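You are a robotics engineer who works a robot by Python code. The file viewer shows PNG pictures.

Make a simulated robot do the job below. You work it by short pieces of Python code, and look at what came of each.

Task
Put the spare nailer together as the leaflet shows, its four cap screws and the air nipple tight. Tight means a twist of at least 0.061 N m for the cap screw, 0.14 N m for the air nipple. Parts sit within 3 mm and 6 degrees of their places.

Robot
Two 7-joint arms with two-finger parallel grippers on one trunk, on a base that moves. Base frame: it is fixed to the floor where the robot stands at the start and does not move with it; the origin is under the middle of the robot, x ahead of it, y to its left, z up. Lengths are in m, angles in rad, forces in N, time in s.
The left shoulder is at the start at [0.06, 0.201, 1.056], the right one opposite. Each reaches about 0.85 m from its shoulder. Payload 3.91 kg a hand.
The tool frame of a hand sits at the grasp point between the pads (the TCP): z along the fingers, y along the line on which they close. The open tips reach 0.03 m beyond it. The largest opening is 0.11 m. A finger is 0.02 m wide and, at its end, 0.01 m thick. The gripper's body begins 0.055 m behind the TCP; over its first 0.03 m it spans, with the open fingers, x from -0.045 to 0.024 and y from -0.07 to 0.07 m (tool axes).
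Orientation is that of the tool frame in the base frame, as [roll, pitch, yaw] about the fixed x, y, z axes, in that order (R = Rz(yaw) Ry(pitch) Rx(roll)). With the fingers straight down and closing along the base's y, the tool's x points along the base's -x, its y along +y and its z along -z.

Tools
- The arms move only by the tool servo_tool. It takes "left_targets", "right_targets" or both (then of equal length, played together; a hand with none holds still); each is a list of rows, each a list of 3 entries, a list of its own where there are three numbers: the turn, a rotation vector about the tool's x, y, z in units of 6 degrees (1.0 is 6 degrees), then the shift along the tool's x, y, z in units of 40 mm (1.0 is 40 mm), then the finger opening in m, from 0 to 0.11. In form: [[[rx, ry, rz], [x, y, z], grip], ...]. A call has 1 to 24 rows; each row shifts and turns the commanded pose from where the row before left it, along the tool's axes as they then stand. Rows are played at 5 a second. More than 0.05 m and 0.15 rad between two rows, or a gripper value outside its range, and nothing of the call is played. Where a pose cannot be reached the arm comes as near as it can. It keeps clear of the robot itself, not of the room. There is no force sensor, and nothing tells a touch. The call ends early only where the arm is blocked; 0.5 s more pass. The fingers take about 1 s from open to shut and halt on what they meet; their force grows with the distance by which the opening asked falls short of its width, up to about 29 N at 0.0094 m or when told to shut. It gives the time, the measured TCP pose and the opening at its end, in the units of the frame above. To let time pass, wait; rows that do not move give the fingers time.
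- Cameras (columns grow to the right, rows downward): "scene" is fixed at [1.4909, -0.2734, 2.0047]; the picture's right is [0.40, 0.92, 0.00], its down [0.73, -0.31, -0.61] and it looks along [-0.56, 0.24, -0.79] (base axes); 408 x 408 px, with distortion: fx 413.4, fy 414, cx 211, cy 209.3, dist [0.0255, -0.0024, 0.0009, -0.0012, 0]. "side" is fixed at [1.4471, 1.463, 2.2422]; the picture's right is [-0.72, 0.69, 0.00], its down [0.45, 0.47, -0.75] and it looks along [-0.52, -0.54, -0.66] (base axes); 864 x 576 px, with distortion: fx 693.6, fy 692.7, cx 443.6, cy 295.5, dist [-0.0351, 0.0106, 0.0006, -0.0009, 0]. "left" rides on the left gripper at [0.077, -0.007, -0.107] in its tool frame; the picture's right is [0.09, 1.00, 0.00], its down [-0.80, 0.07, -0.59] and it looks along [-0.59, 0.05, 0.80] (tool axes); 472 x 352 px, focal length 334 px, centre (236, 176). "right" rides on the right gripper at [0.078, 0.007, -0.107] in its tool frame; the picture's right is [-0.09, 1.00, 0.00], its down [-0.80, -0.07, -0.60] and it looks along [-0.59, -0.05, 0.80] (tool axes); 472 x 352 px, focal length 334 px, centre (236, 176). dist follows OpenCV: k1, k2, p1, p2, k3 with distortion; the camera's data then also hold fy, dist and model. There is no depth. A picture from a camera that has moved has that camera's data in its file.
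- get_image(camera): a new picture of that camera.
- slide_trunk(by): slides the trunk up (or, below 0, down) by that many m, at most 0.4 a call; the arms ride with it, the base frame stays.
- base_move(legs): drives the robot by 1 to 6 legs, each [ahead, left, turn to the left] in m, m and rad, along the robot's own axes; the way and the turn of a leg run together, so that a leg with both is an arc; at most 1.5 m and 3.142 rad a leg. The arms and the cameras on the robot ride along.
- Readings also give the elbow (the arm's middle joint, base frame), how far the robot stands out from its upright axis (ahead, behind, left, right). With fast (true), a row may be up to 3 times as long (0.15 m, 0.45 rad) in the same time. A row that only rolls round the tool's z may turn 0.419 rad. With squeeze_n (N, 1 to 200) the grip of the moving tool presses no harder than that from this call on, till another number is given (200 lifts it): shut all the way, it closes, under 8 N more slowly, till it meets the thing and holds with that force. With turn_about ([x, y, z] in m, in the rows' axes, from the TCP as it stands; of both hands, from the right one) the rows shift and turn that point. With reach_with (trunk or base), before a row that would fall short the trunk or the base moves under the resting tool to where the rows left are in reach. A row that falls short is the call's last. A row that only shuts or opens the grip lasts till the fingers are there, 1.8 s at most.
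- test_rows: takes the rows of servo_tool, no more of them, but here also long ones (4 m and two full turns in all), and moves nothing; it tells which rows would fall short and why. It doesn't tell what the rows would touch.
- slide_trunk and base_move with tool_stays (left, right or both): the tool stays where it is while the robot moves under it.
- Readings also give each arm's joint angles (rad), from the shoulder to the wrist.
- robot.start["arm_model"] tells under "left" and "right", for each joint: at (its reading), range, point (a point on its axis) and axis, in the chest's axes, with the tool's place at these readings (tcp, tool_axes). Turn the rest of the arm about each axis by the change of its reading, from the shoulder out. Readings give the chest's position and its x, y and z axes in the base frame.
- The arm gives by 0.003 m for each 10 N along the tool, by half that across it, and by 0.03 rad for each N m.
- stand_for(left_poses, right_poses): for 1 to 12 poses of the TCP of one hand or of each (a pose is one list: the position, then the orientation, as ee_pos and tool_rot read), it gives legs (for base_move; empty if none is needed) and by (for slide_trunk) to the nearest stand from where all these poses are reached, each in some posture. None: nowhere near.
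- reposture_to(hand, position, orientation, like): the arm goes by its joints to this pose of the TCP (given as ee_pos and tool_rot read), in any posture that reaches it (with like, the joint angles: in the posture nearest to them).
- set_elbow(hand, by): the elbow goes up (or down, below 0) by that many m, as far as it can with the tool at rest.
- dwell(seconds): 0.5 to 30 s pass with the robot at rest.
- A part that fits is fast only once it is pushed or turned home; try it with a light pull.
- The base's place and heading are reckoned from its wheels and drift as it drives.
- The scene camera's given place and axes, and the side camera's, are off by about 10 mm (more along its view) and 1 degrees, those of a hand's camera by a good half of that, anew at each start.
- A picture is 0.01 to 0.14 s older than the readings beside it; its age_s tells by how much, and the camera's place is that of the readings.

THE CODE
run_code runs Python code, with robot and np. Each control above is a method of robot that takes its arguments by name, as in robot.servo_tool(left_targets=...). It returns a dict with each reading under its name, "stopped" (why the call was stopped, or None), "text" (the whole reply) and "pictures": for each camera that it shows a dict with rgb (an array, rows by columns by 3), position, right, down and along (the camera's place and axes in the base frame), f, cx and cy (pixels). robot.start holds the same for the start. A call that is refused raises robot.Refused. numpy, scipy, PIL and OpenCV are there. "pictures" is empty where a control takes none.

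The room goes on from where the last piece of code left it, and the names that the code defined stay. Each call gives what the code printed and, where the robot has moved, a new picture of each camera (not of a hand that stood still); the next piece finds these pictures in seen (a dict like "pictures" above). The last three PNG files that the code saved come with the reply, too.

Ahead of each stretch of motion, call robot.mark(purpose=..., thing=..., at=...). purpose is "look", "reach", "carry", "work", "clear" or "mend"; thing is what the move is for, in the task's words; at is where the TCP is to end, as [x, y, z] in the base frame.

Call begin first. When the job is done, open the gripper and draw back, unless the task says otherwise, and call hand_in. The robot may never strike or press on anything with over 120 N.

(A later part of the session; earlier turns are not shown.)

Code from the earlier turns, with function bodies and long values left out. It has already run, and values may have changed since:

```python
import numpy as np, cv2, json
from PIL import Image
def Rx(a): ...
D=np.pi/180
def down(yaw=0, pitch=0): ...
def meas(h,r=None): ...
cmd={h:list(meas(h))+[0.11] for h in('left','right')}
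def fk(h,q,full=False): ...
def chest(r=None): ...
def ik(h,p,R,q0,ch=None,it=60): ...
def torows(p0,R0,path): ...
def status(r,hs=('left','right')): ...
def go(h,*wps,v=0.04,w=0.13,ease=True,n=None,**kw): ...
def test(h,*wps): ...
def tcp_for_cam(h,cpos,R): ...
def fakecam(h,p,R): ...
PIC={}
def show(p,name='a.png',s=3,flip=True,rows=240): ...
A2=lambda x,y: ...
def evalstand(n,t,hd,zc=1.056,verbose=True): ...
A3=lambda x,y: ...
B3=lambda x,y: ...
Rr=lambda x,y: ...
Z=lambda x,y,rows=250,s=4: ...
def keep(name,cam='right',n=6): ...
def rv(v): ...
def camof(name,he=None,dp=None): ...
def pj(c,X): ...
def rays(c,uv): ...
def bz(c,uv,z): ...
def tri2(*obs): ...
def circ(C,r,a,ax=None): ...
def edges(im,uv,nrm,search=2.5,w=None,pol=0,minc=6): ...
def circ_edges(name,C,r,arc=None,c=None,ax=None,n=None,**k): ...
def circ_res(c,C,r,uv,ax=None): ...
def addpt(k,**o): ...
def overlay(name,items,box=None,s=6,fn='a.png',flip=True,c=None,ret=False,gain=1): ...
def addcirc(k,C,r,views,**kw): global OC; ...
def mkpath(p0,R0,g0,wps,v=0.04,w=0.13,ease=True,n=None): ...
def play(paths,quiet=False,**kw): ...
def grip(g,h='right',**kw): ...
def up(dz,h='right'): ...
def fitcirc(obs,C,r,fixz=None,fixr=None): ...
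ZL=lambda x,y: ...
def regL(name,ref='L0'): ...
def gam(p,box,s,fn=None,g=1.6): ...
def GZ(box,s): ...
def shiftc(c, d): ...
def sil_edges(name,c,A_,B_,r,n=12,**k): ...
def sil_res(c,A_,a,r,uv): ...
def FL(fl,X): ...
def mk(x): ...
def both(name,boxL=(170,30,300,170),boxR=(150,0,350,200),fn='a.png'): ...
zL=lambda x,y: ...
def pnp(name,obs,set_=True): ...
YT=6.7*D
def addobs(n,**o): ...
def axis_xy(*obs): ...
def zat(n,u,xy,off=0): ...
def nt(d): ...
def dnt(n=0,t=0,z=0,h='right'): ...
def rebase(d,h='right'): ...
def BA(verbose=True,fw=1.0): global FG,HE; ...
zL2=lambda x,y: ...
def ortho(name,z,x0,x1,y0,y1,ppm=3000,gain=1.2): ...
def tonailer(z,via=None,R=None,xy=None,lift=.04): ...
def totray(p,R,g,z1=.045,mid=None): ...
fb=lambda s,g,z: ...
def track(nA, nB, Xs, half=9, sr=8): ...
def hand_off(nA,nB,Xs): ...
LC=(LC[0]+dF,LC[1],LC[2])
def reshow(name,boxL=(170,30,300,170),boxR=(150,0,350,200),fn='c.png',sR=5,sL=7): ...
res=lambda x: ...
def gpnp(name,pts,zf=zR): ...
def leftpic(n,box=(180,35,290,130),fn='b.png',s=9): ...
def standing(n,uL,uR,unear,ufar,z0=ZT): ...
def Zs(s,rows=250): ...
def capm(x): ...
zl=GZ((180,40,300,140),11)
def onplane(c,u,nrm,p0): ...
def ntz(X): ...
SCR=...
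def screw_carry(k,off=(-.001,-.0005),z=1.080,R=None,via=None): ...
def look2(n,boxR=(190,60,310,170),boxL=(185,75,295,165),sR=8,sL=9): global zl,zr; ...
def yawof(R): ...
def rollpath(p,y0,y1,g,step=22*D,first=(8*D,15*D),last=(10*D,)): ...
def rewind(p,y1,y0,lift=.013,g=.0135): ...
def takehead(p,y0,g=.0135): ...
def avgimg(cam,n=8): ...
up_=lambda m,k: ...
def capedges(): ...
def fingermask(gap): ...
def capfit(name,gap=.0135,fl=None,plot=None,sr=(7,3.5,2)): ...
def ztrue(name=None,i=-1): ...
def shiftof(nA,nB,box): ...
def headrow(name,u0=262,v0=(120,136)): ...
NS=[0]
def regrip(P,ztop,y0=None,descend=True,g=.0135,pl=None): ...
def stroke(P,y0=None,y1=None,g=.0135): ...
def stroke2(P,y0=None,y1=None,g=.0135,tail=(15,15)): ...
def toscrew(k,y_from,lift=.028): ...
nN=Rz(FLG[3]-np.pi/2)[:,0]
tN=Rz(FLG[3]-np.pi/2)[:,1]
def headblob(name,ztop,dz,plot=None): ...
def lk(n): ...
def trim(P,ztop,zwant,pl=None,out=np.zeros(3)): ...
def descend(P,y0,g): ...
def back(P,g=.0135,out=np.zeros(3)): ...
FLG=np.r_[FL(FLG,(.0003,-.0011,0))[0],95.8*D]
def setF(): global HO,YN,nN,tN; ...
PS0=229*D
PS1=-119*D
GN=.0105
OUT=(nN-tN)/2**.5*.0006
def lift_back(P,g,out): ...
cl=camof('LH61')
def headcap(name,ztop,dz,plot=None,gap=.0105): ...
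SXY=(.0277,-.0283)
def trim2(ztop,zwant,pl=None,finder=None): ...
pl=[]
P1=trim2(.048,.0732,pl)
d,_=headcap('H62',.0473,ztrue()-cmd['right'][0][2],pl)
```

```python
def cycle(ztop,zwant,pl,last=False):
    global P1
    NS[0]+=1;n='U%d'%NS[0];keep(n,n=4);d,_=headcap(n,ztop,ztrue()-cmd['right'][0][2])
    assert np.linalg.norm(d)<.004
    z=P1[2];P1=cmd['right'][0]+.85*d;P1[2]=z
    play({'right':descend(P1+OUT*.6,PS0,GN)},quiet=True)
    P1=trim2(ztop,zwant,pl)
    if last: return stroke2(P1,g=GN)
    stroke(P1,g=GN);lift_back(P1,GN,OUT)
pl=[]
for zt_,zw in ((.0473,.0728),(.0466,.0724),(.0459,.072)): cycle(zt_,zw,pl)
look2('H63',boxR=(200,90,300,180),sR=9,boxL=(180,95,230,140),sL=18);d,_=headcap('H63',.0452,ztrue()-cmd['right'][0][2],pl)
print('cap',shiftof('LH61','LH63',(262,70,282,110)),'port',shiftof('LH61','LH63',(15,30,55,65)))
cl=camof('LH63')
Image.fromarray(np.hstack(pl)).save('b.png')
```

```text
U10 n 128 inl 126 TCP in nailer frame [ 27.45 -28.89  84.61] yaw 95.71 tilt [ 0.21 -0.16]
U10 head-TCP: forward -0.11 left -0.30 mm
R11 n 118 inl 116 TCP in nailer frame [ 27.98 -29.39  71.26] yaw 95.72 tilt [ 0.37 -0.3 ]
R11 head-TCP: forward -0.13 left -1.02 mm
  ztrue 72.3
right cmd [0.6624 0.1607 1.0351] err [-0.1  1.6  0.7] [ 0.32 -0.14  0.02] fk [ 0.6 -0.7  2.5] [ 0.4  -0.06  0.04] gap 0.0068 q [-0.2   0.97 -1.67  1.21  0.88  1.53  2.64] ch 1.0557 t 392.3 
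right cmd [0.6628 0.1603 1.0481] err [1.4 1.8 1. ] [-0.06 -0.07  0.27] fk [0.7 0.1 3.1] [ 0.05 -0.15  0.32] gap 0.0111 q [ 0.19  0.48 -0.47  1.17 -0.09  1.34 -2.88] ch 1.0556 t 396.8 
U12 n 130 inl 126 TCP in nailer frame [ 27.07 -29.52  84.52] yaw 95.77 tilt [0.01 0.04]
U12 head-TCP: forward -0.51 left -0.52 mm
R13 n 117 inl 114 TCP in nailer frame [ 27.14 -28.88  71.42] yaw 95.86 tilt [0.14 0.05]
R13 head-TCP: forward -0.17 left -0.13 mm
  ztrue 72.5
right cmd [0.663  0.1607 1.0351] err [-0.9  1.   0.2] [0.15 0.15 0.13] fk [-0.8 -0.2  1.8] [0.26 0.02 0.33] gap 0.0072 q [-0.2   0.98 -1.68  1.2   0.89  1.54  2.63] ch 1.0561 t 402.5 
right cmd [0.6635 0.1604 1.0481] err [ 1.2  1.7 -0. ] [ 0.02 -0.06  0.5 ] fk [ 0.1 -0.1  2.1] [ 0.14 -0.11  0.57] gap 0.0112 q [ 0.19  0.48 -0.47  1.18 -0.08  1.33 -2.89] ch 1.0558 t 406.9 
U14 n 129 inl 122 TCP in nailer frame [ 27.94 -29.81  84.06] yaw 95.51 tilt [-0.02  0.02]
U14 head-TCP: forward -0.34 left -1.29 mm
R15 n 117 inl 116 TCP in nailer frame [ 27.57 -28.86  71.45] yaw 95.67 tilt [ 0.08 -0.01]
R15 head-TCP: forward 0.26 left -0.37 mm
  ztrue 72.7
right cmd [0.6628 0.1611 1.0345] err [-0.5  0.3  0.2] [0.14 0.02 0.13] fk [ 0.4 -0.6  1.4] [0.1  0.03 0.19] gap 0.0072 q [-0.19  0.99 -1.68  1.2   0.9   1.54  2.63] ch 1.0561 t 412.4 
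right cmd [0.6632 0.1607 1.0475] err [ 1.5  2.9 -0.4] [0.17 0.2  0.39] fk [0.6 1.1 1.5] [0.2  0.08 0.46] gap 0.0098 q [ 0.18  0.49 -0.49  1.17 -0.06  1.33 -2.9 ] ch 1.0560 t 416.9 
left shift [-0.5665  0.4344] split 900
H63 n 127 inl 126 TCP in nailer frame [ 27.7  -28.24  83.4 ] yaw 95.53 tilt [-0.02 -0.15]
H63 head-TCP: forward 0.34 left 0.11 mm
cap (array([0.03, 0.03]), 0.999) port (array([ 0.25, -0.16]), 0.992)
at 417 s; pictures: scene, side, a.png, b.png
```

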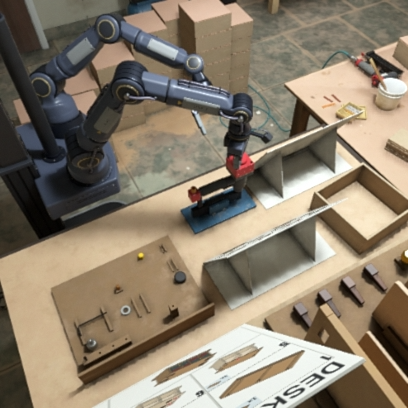

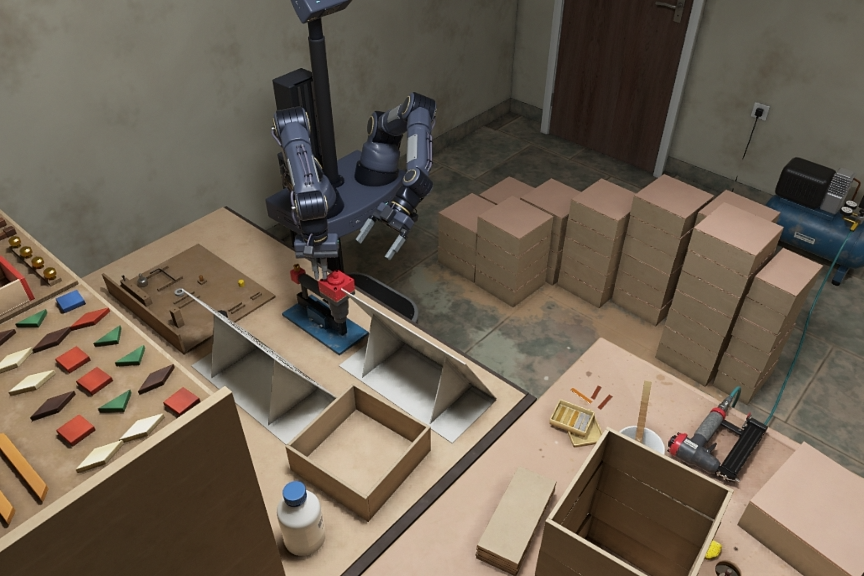

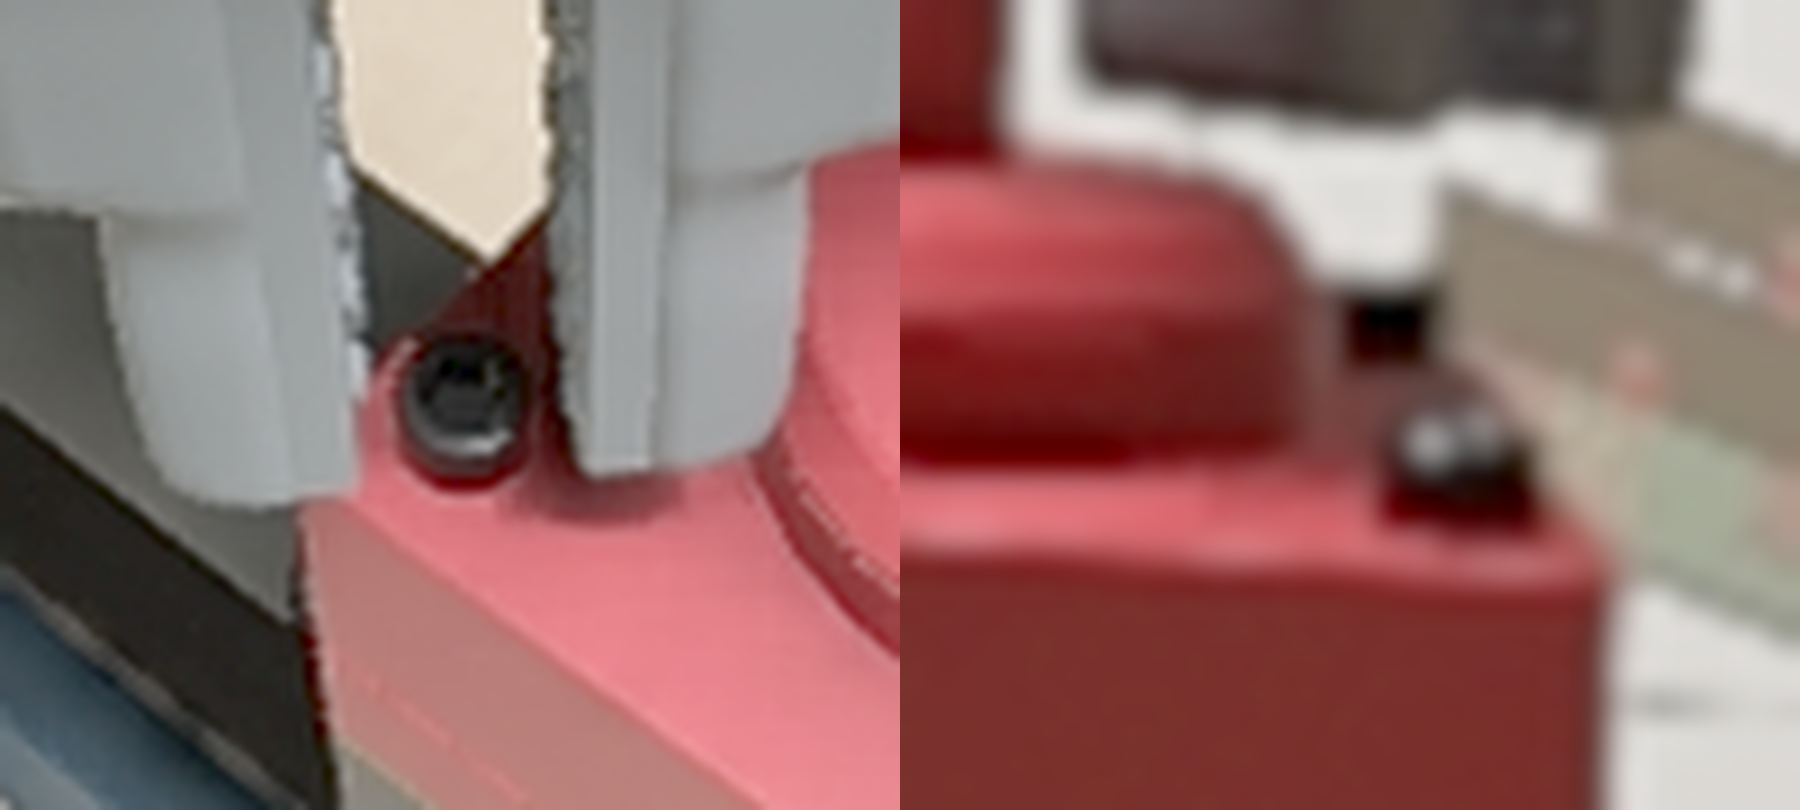

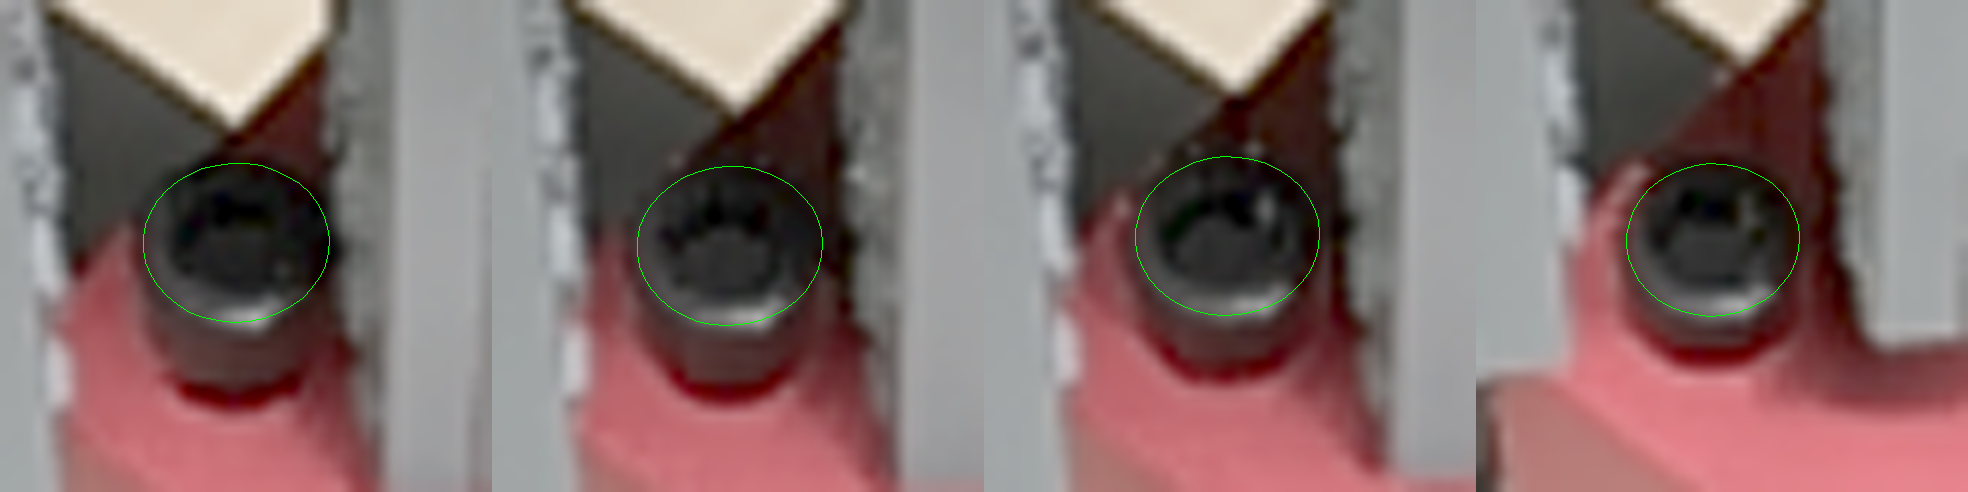

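```python
pl=[];P1[2]=1.034
r=cycle(.0451,.0713,pl,last=True);print('ztrue',ztrue()-FLG[2])
lk('H64');print('cap',shiftof('LH61','LH64',(262,70,282,110)),'port',shiftof('LH61','LH64',(15,30,55,65)))
```

```text
U16 n 127 inl 126 TCP in nailer frame [ 27.71 -28.23  83.41] yaw 95.53 tilt [-0.01 -0.15]
U16 head-TCP: forward 0.34 left 0.11 mm
R17 n 116 inl 114 TCP in nailer frame [ 27.37 -28.42  70.67] yaw 95.72 tilt [ 0.04 -0.23]
R17 head-TCP: forward -0.20 left 0.19 mm
  ztrue 71.0
right cmd [0.6634 0.1602 1.034 ] err [1.2 1.5 0.7] [-0.18  0.14  0.54] fk [ 1.1 -0.5  2.7] [0.04 0.03 0.53] gap 0.0074 q [-0.19  1.   -1.7   1.2   0.91  1.55  2.61] ch 1.0556 t 423.4 
ztrue 0.07145144115576163
H64 cmd z 70.4 ztrue 71.5
cap (array([-0.22,  0.03]), 0.996) port (array([ 0.09, -0.08]), 0.95)
at 423 s; pictures: scene, right, side, c.png
```

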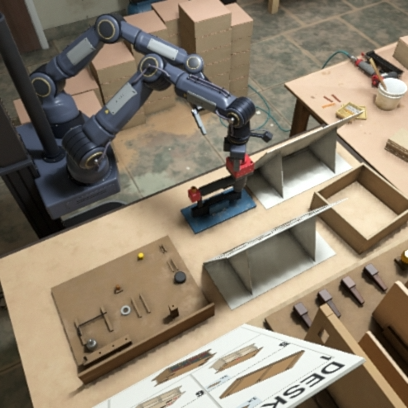

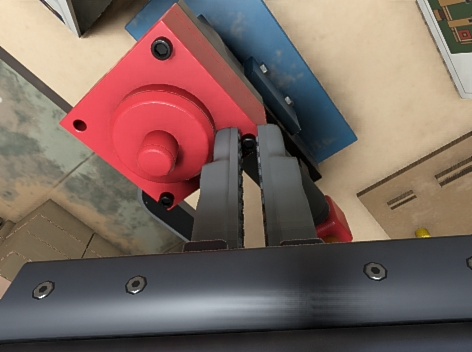

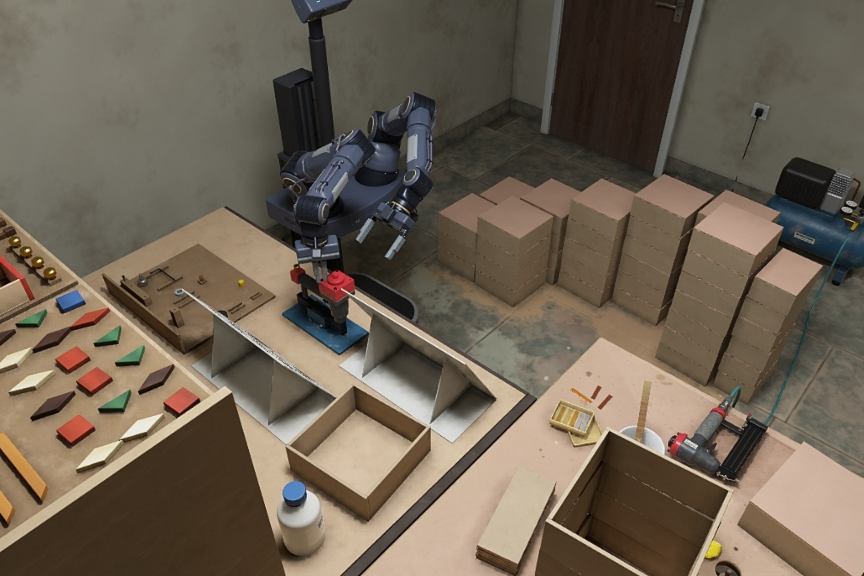

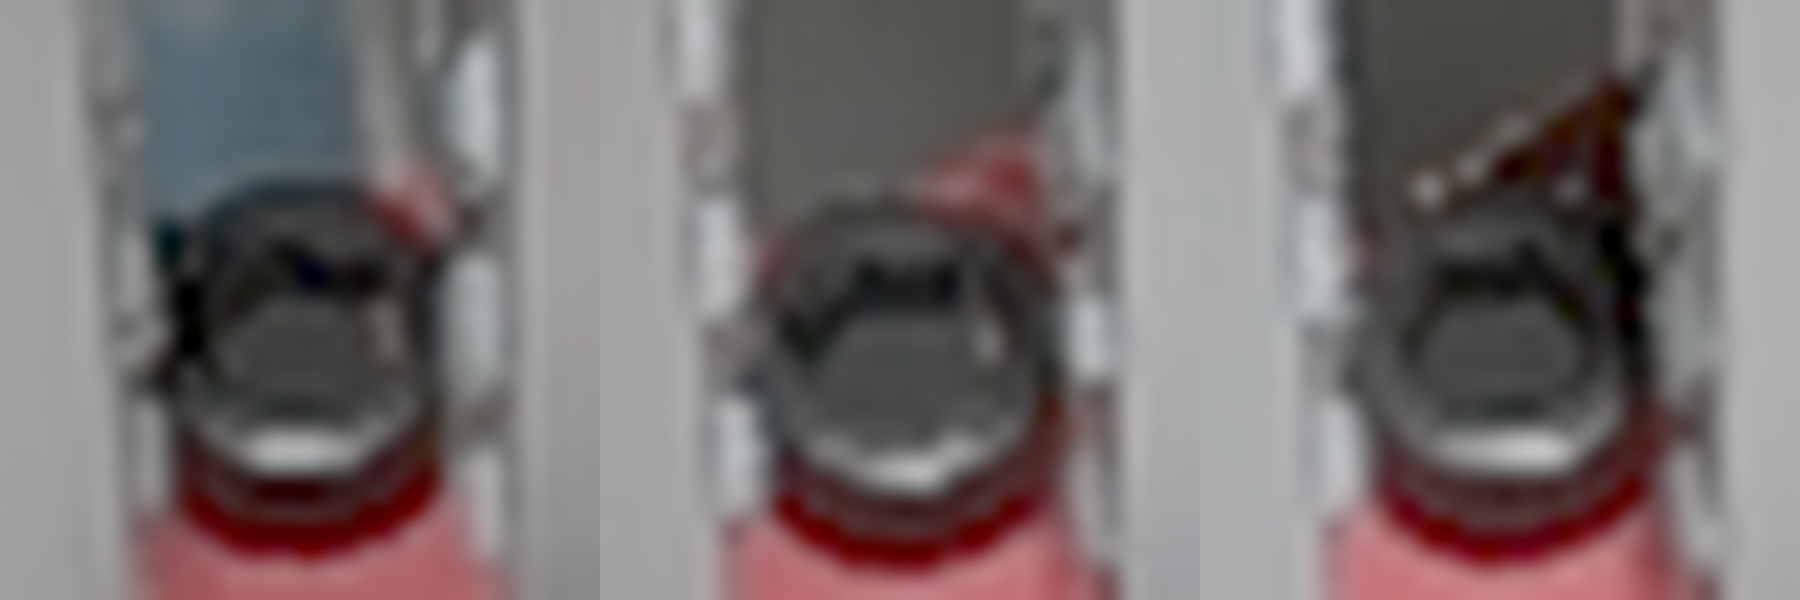

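```python
def leave(tg,Rg,g2,thing,y_from,g=.0105,out=np.zeros(3),lift=.028,mid=None,yaw_to=None,hover=.039,v_last=.011):
    p0=cmd['right'][0]+out;yaw_to=YT if yaw_to is None else yaw_to
    robot.mark(purpose='clear',thing='cap screw',at=list(p0+[0,0,lift]))
    play({'right':[(p0,down(y_from),g)]},quiet=True)
    robot.mark(purpose='reach',thing=thing,at=list(tg))
    yy=lambda f:down(y_from+(yaw_to-y_from)*f)
    mid=mid or [([0.76,-0.11,1.055],.55),([0.92,-0.33,0.975],.9)]
    W=[(p0+[0,0,lift],None,g),([p0[0]+.03,p0[1]-.10,1.085],yy(.2),g2)]+[(m,yy(f)) for m,f in mid]+[(np.array(tg)+[0,0,hover],Rg),(tg,Rg)]
    return go('right',*W,v=[.016,.042]+[.047]*len(mid)+[.04,v_last])
r=leave(np.r_[SCR['s1']+[-.0003,0],0.8605],down(YT),.018,'cap screw',PS1,out=OUT)
a=keep('W8',n=10);gam(a,(190,95,310,175),12,'a.png',g=2.2)
b=keep('LW8','left',10);print(regL('LW8')[0]);b['lc']=shiftc(LC,regL('LW8')[0])
Image.fromarray(np.hstack([gam(PIC[n_],(190,105,220,135),25) for n_ in('LH63','LW8')])).save('b.png');print('ztrue',ztrue())
```

```text
right cmd [ 1.0068 -0.4647  0.8605] err [ 5.8  3.  -1.3] [-0.16  0.1   0.1 ] fk [4.4 3.5 0.9] [-0.09 -0.04  0.17] gap 0.0185 q [ 1.8   1.01 -0.77  0.62  0.85  1.37 -0.66] ch 1.0554 t 430.6 
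[-0.1363 -0.0735]
ztrue 0.8595501440093145
at 431 s; pictures: scene, right, side, a.png, b.png
```

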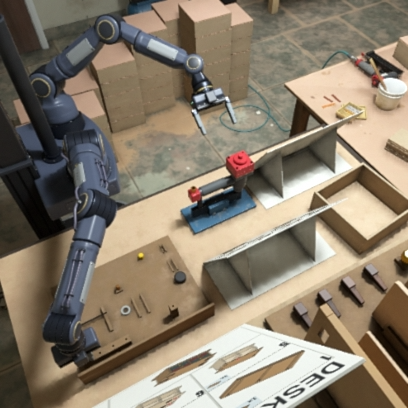

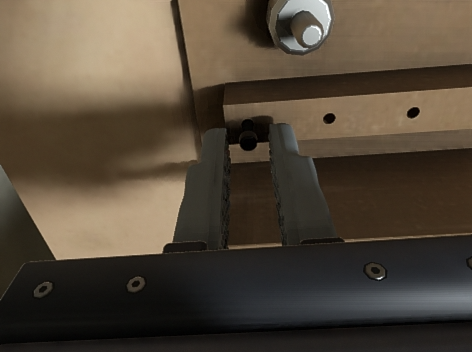

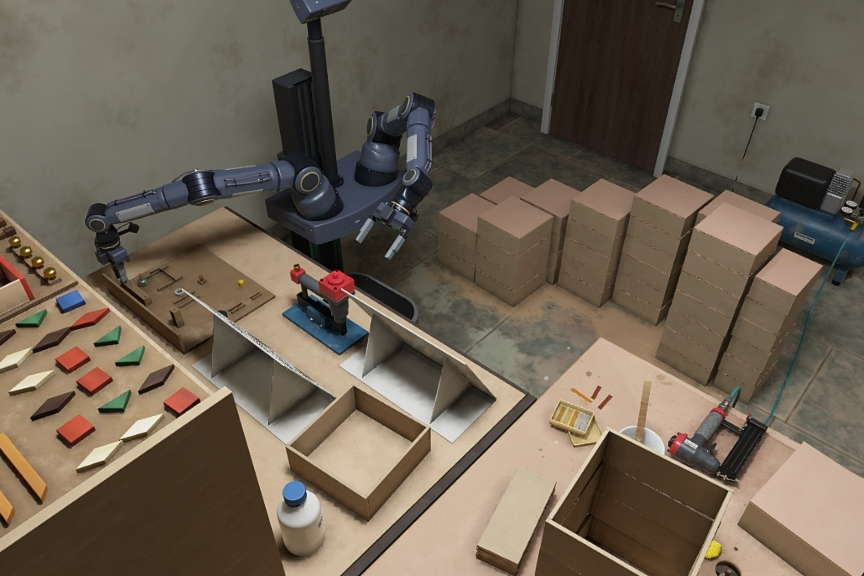

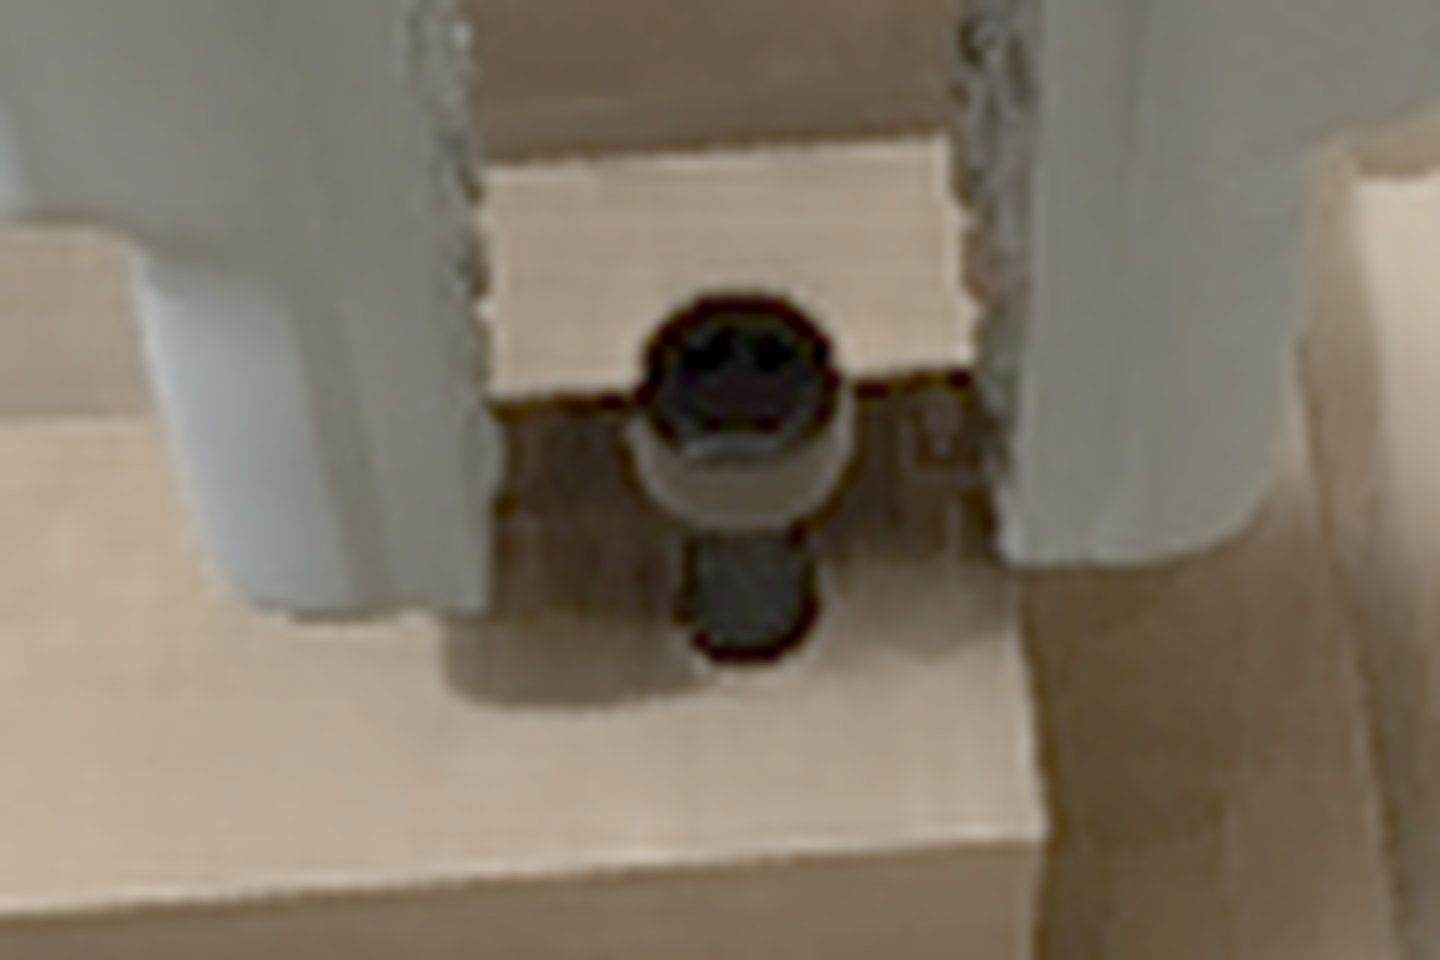

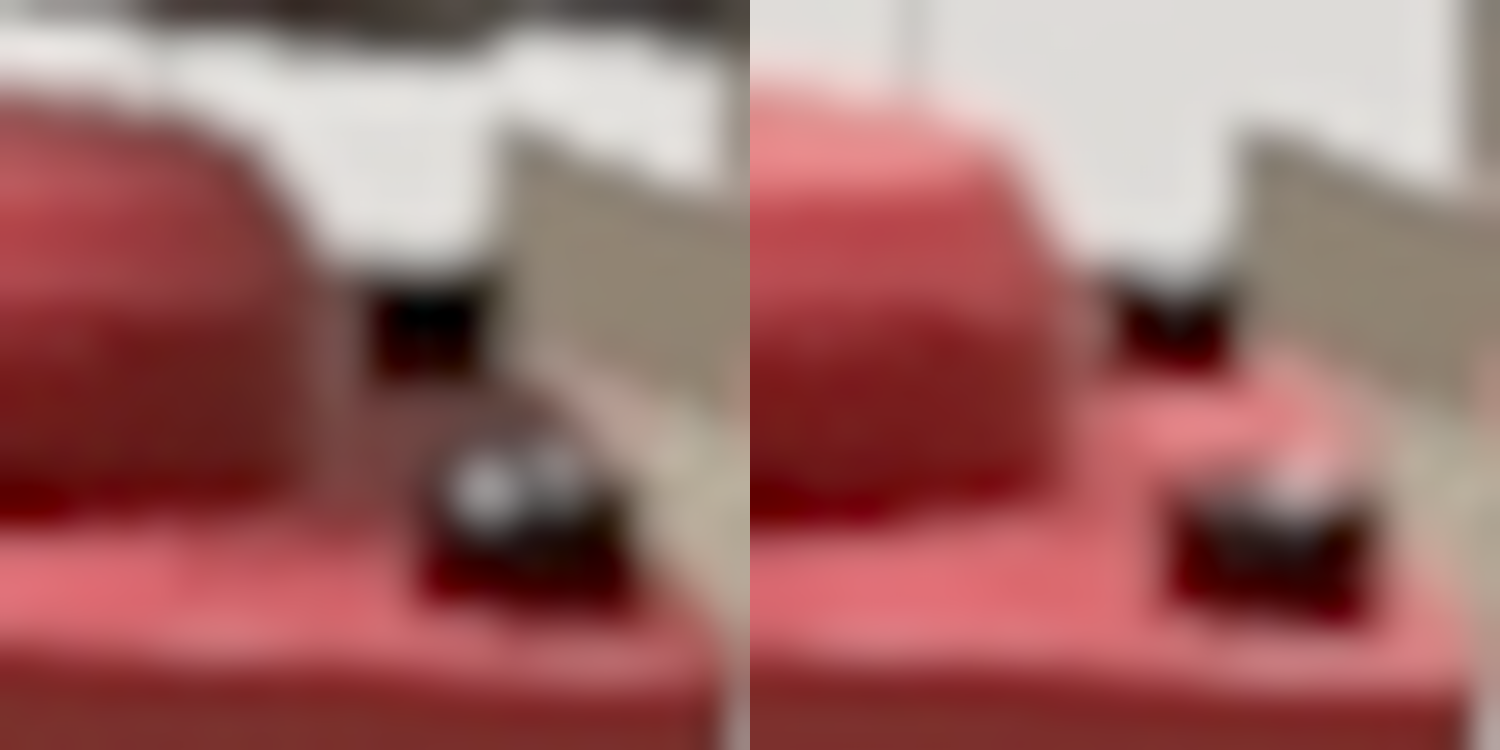

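```python
p=dnt(-2.4,-.2,0.3)
r=play({'right':[(p,cmd['right'][1],.018),(p,cmd['right'][1],.018)]})
a=keep('W9',n=10);gam(a,(190,95,310,175),12,'a.png',g=2.2);print(ztrue())
```

```text
right cmd [ 1.0044 -0.4652  0.8608] err [ 5.9  3.7 -1.1] [-0.14 -0.07  0.21] fk [4.2 2.9 0.9] [-0.04  0.02  0.13] gap 0.0185 q [ 1.8   1.   -0.77  0.64  0.84  1.36 -0.66] ch 1.0554 t 431.2 
0.859957774499752
at 431 s; pictures: scene, side, a.png
```

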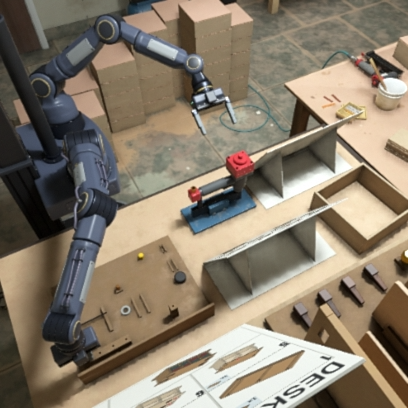

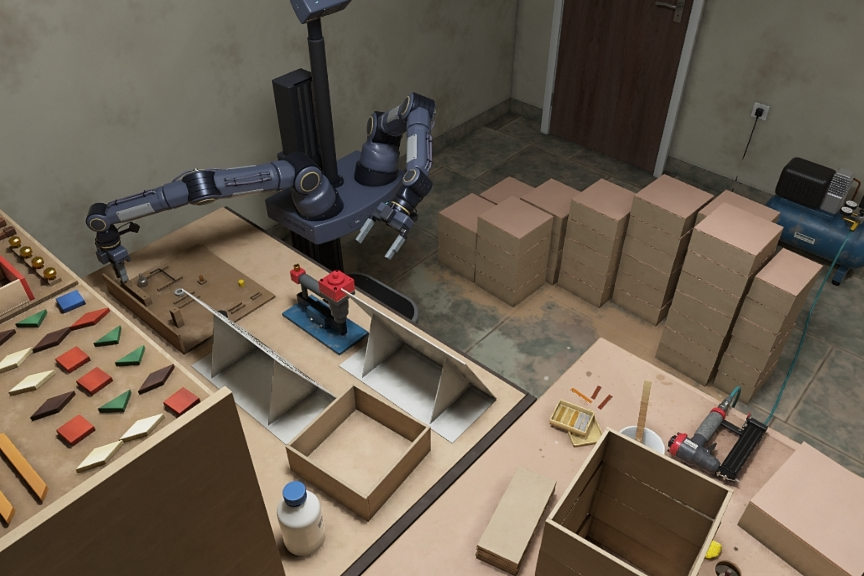

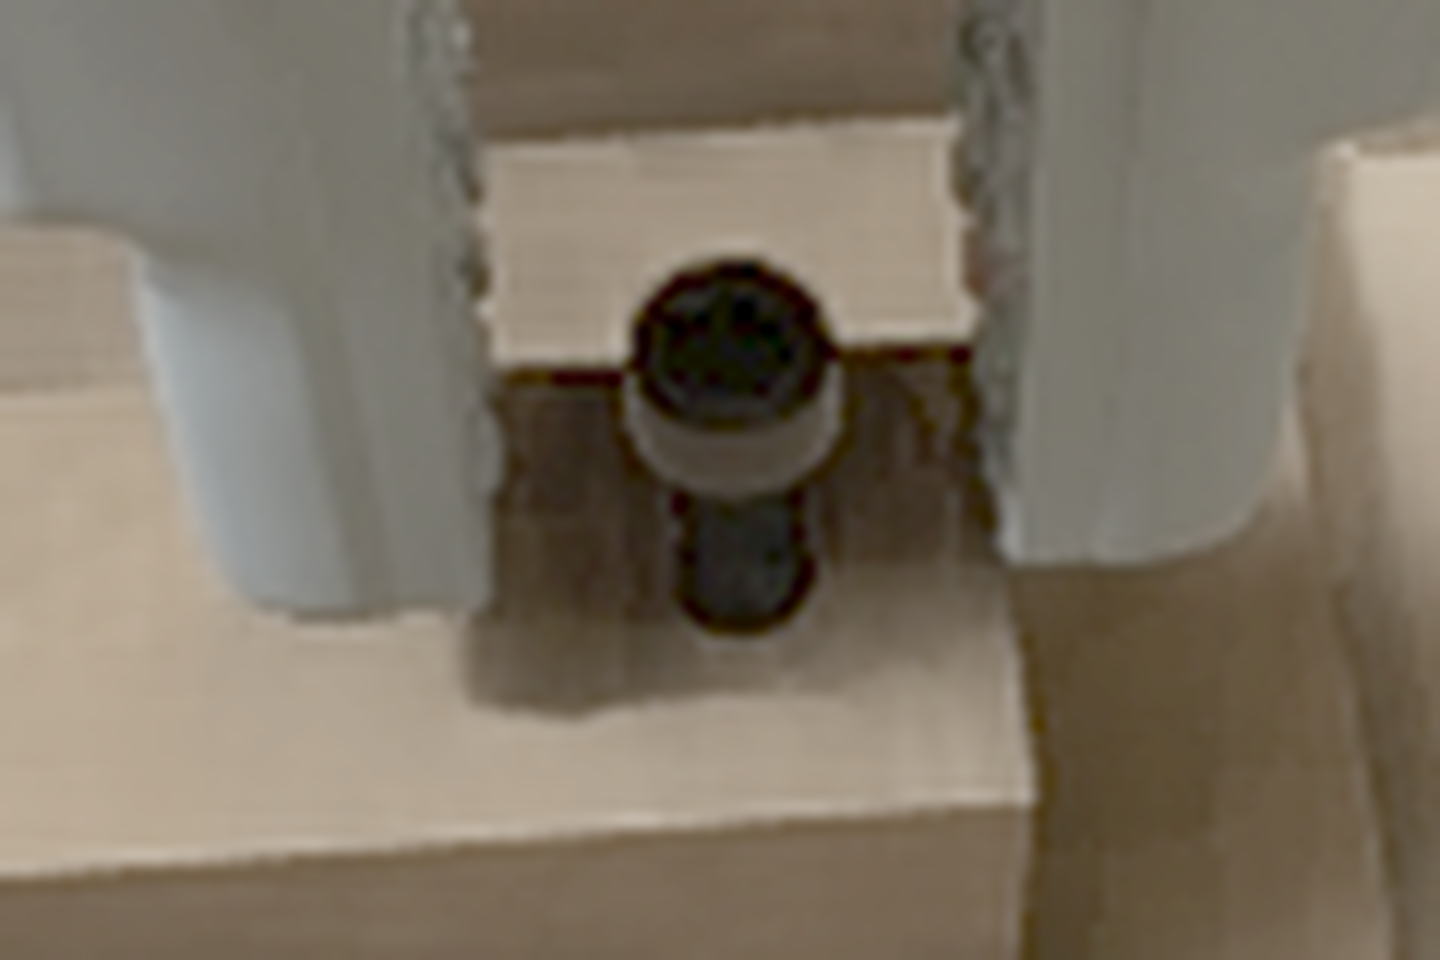

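```python
p=dnt(-1.4,0,0)
r=play({'right':[(p,cmd['right'][1],.018),(p,cmd['right'][1],.018),(p,cmd['right'][1],0.0)]})
a=keep('W10',n=10);gam(a,(190,95,310,175),12,'a.png',g=2.2);print(ztrue())
T,out,Wf=capfit('H63',.0105);print(out,FLG)
```

```text
right cmd [ 1.003  -0.4653  0.8608] err [ 5.7  3.2 -0.9] [-0.03 -0.06  0.32] fk [4.8 2.3 1.8] [ 0.02 -0.05  0.39] gap 0.0068 q [ 1.8   1.   -0.77  0.65  0.84  1.36 -0.67] ch 1.0554 t 432.3 
0.8604825460447383
H63 n 127 inl 126 TCP in nailer frame [ 27.7  -28.24  83.4 ] yaw 95.53 tilt [-0.02 -0.15]
[0.6332 0.1861 0.964  1.6673] [0.6325 0.1877 0.9636 1.672 ]
at 432 s; pictures: scene, right, side, a.png
```

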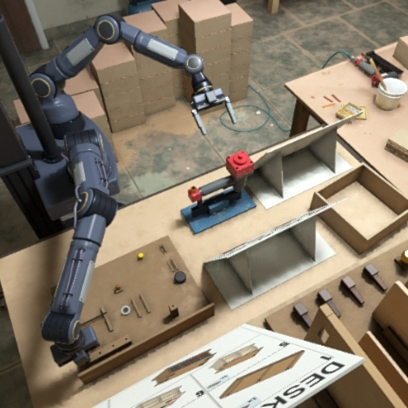

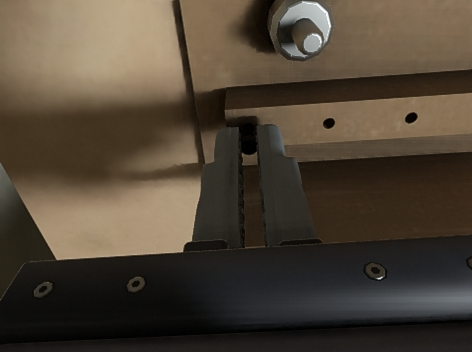

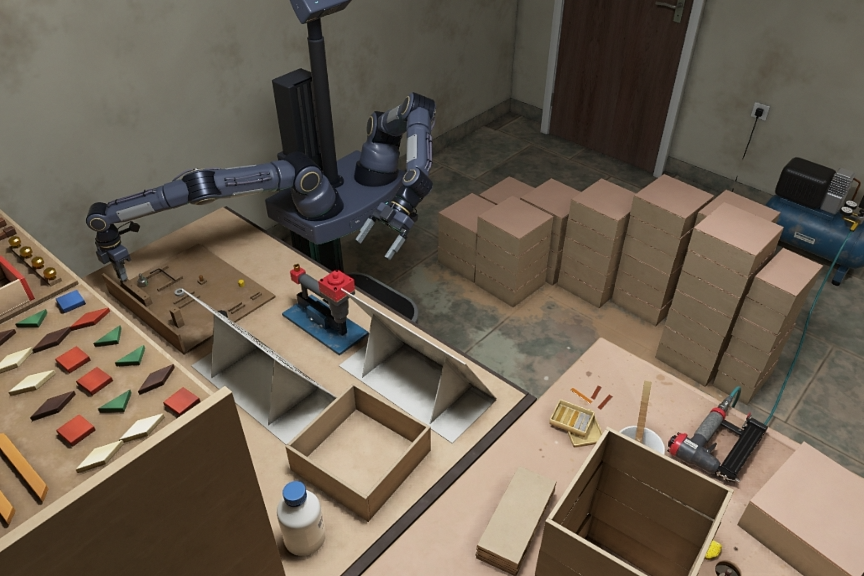

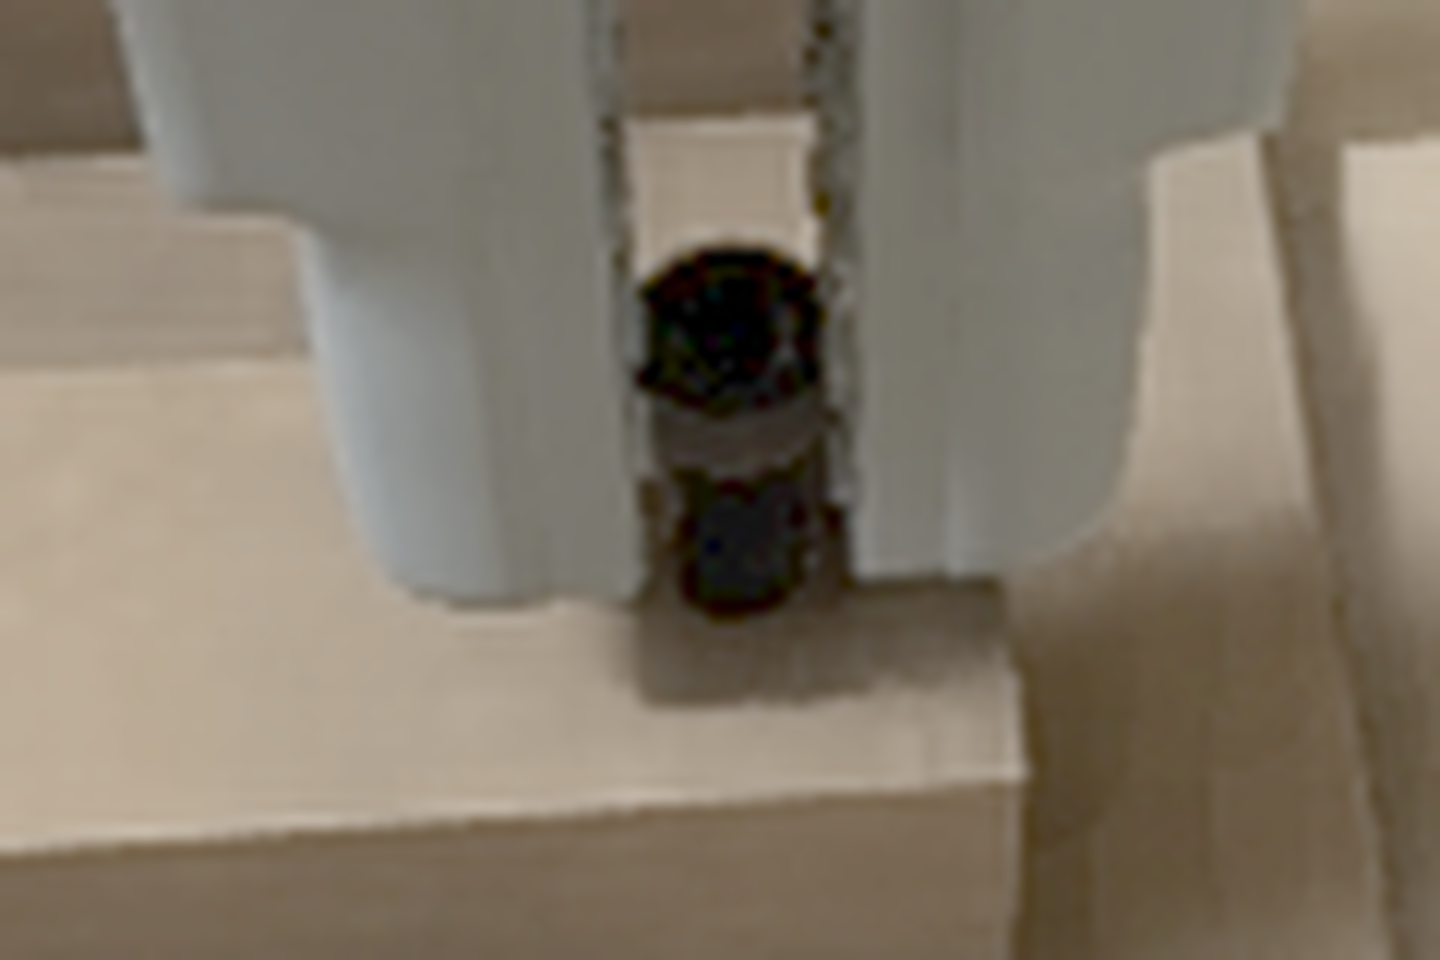

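```python
FLG=np.r_[FL(FLG,(.0002,.0006,0))[0],95.65*D];setF()
r=screw_carry('mp',off=(-.0005,0),z=1.0785,via=[0.632,0.07,1.122])
look2('H65',boxR=(215,75,285,165),sR=10,boxL=(220,85,300,185),sL=9);print(ztrue()-FLG[2])
```

```text
right cmd [0.6015 0.2134 1.0785] err [-0.7  2.6  0.2] [-0.24  0.13  0.07] fk [0.5 0.  1.3] [-0.17 -0.09  0.13] gap 0.0068 q [ 0.16  0.57 -0.28  0.97 -0.18  1.48 -0.36] ch 1.0570 t 439.7 
left shift [-0.4227  0.2861] split 700
0.11568592125623334
at 440 s; pictures: scene, right, side, a.png
```

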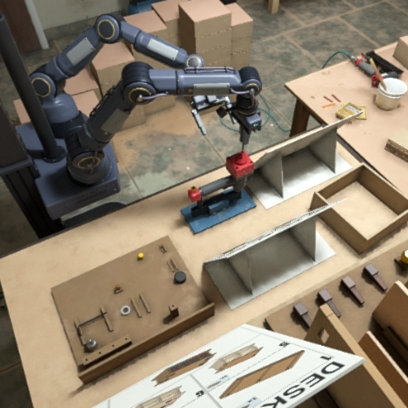

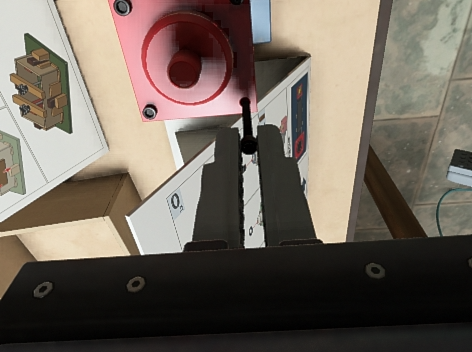

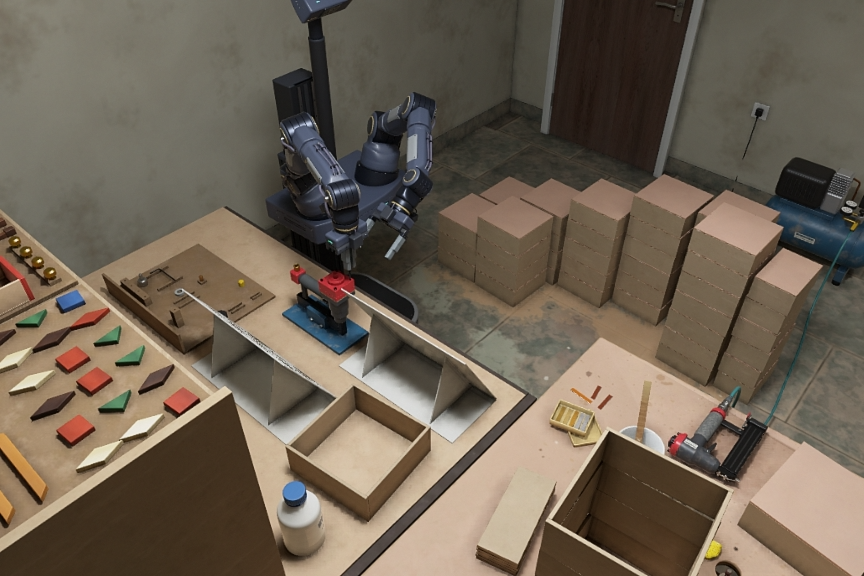

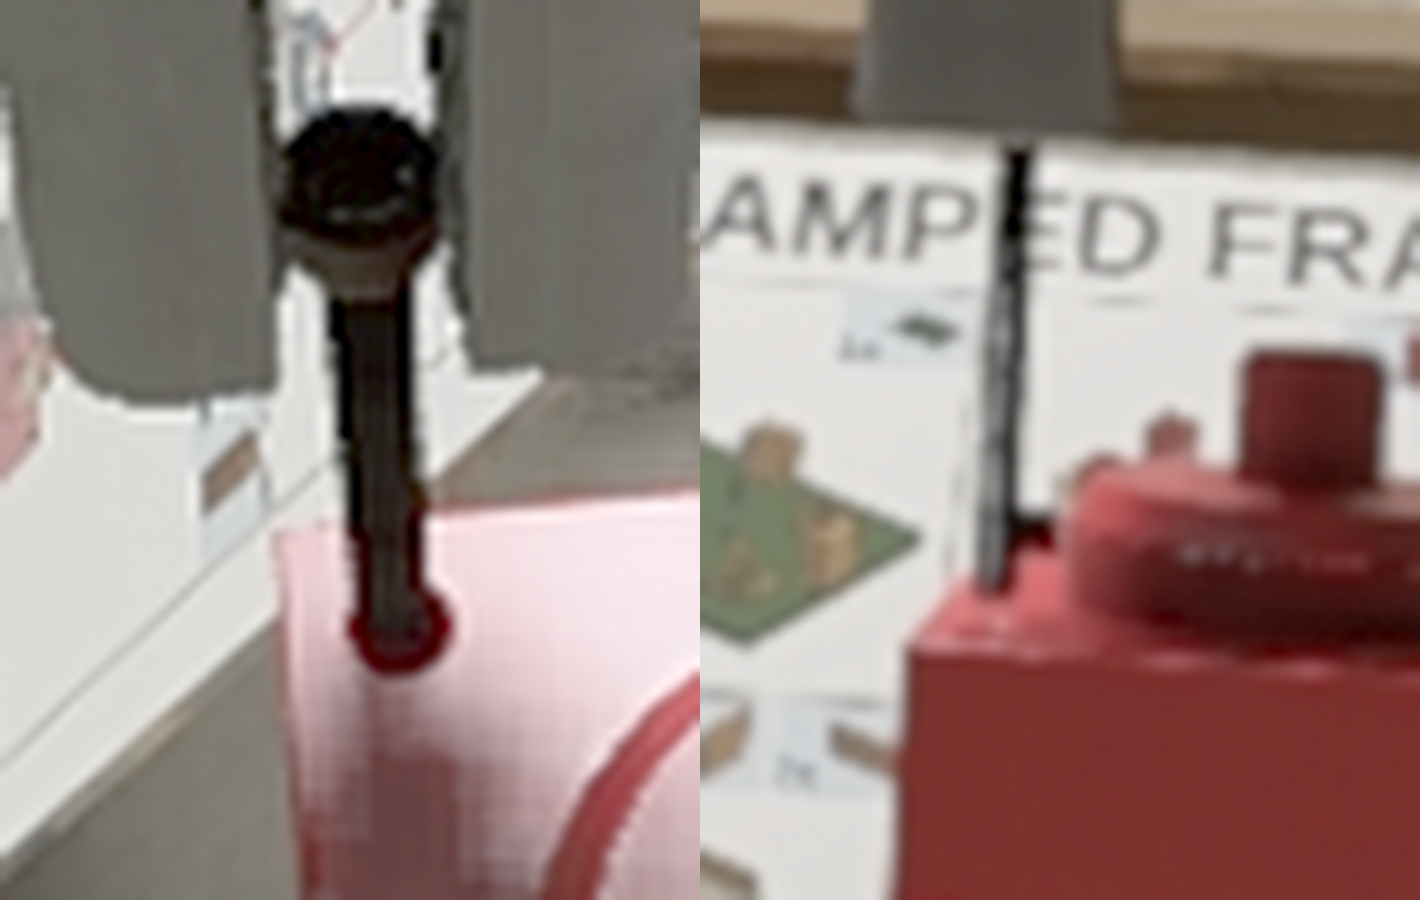

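```python
r=go('right',(dnt(.45,.1,-1.2),None),(dnt(.45,.1,-9),None),v=[.001,.003])
look2('H66',boxR=(215,75,285,165),sR=10,boxL=(220,85,300,185),sL=9);print(ztrue()-FLG[2]);T,out,Wf=capfit('H66',.007)
```

```text
right cmd [0.6019 0.2136 1.0695] err [0.7 2.3 0.3] [-0.13  0.14  0.07] fk [ 1.1 -1.   2.5] [-0.02 -0.11  0.19] gap 0.0068 q [ 0.17  0.57 -0.28  1.   -0.18  1.45 -0.36] ch 1.0570 t 441.0 
left shift [-0.4779  0.3303] split 700
0.10733307605959985
H66 n 56 inl 54 TCP in nailer frame [-28.13  29.65 106.17] yaw 95.66 tilt [ 0.03 -0.01]
at 441 s; pictures: scene, right, side, a.png
```

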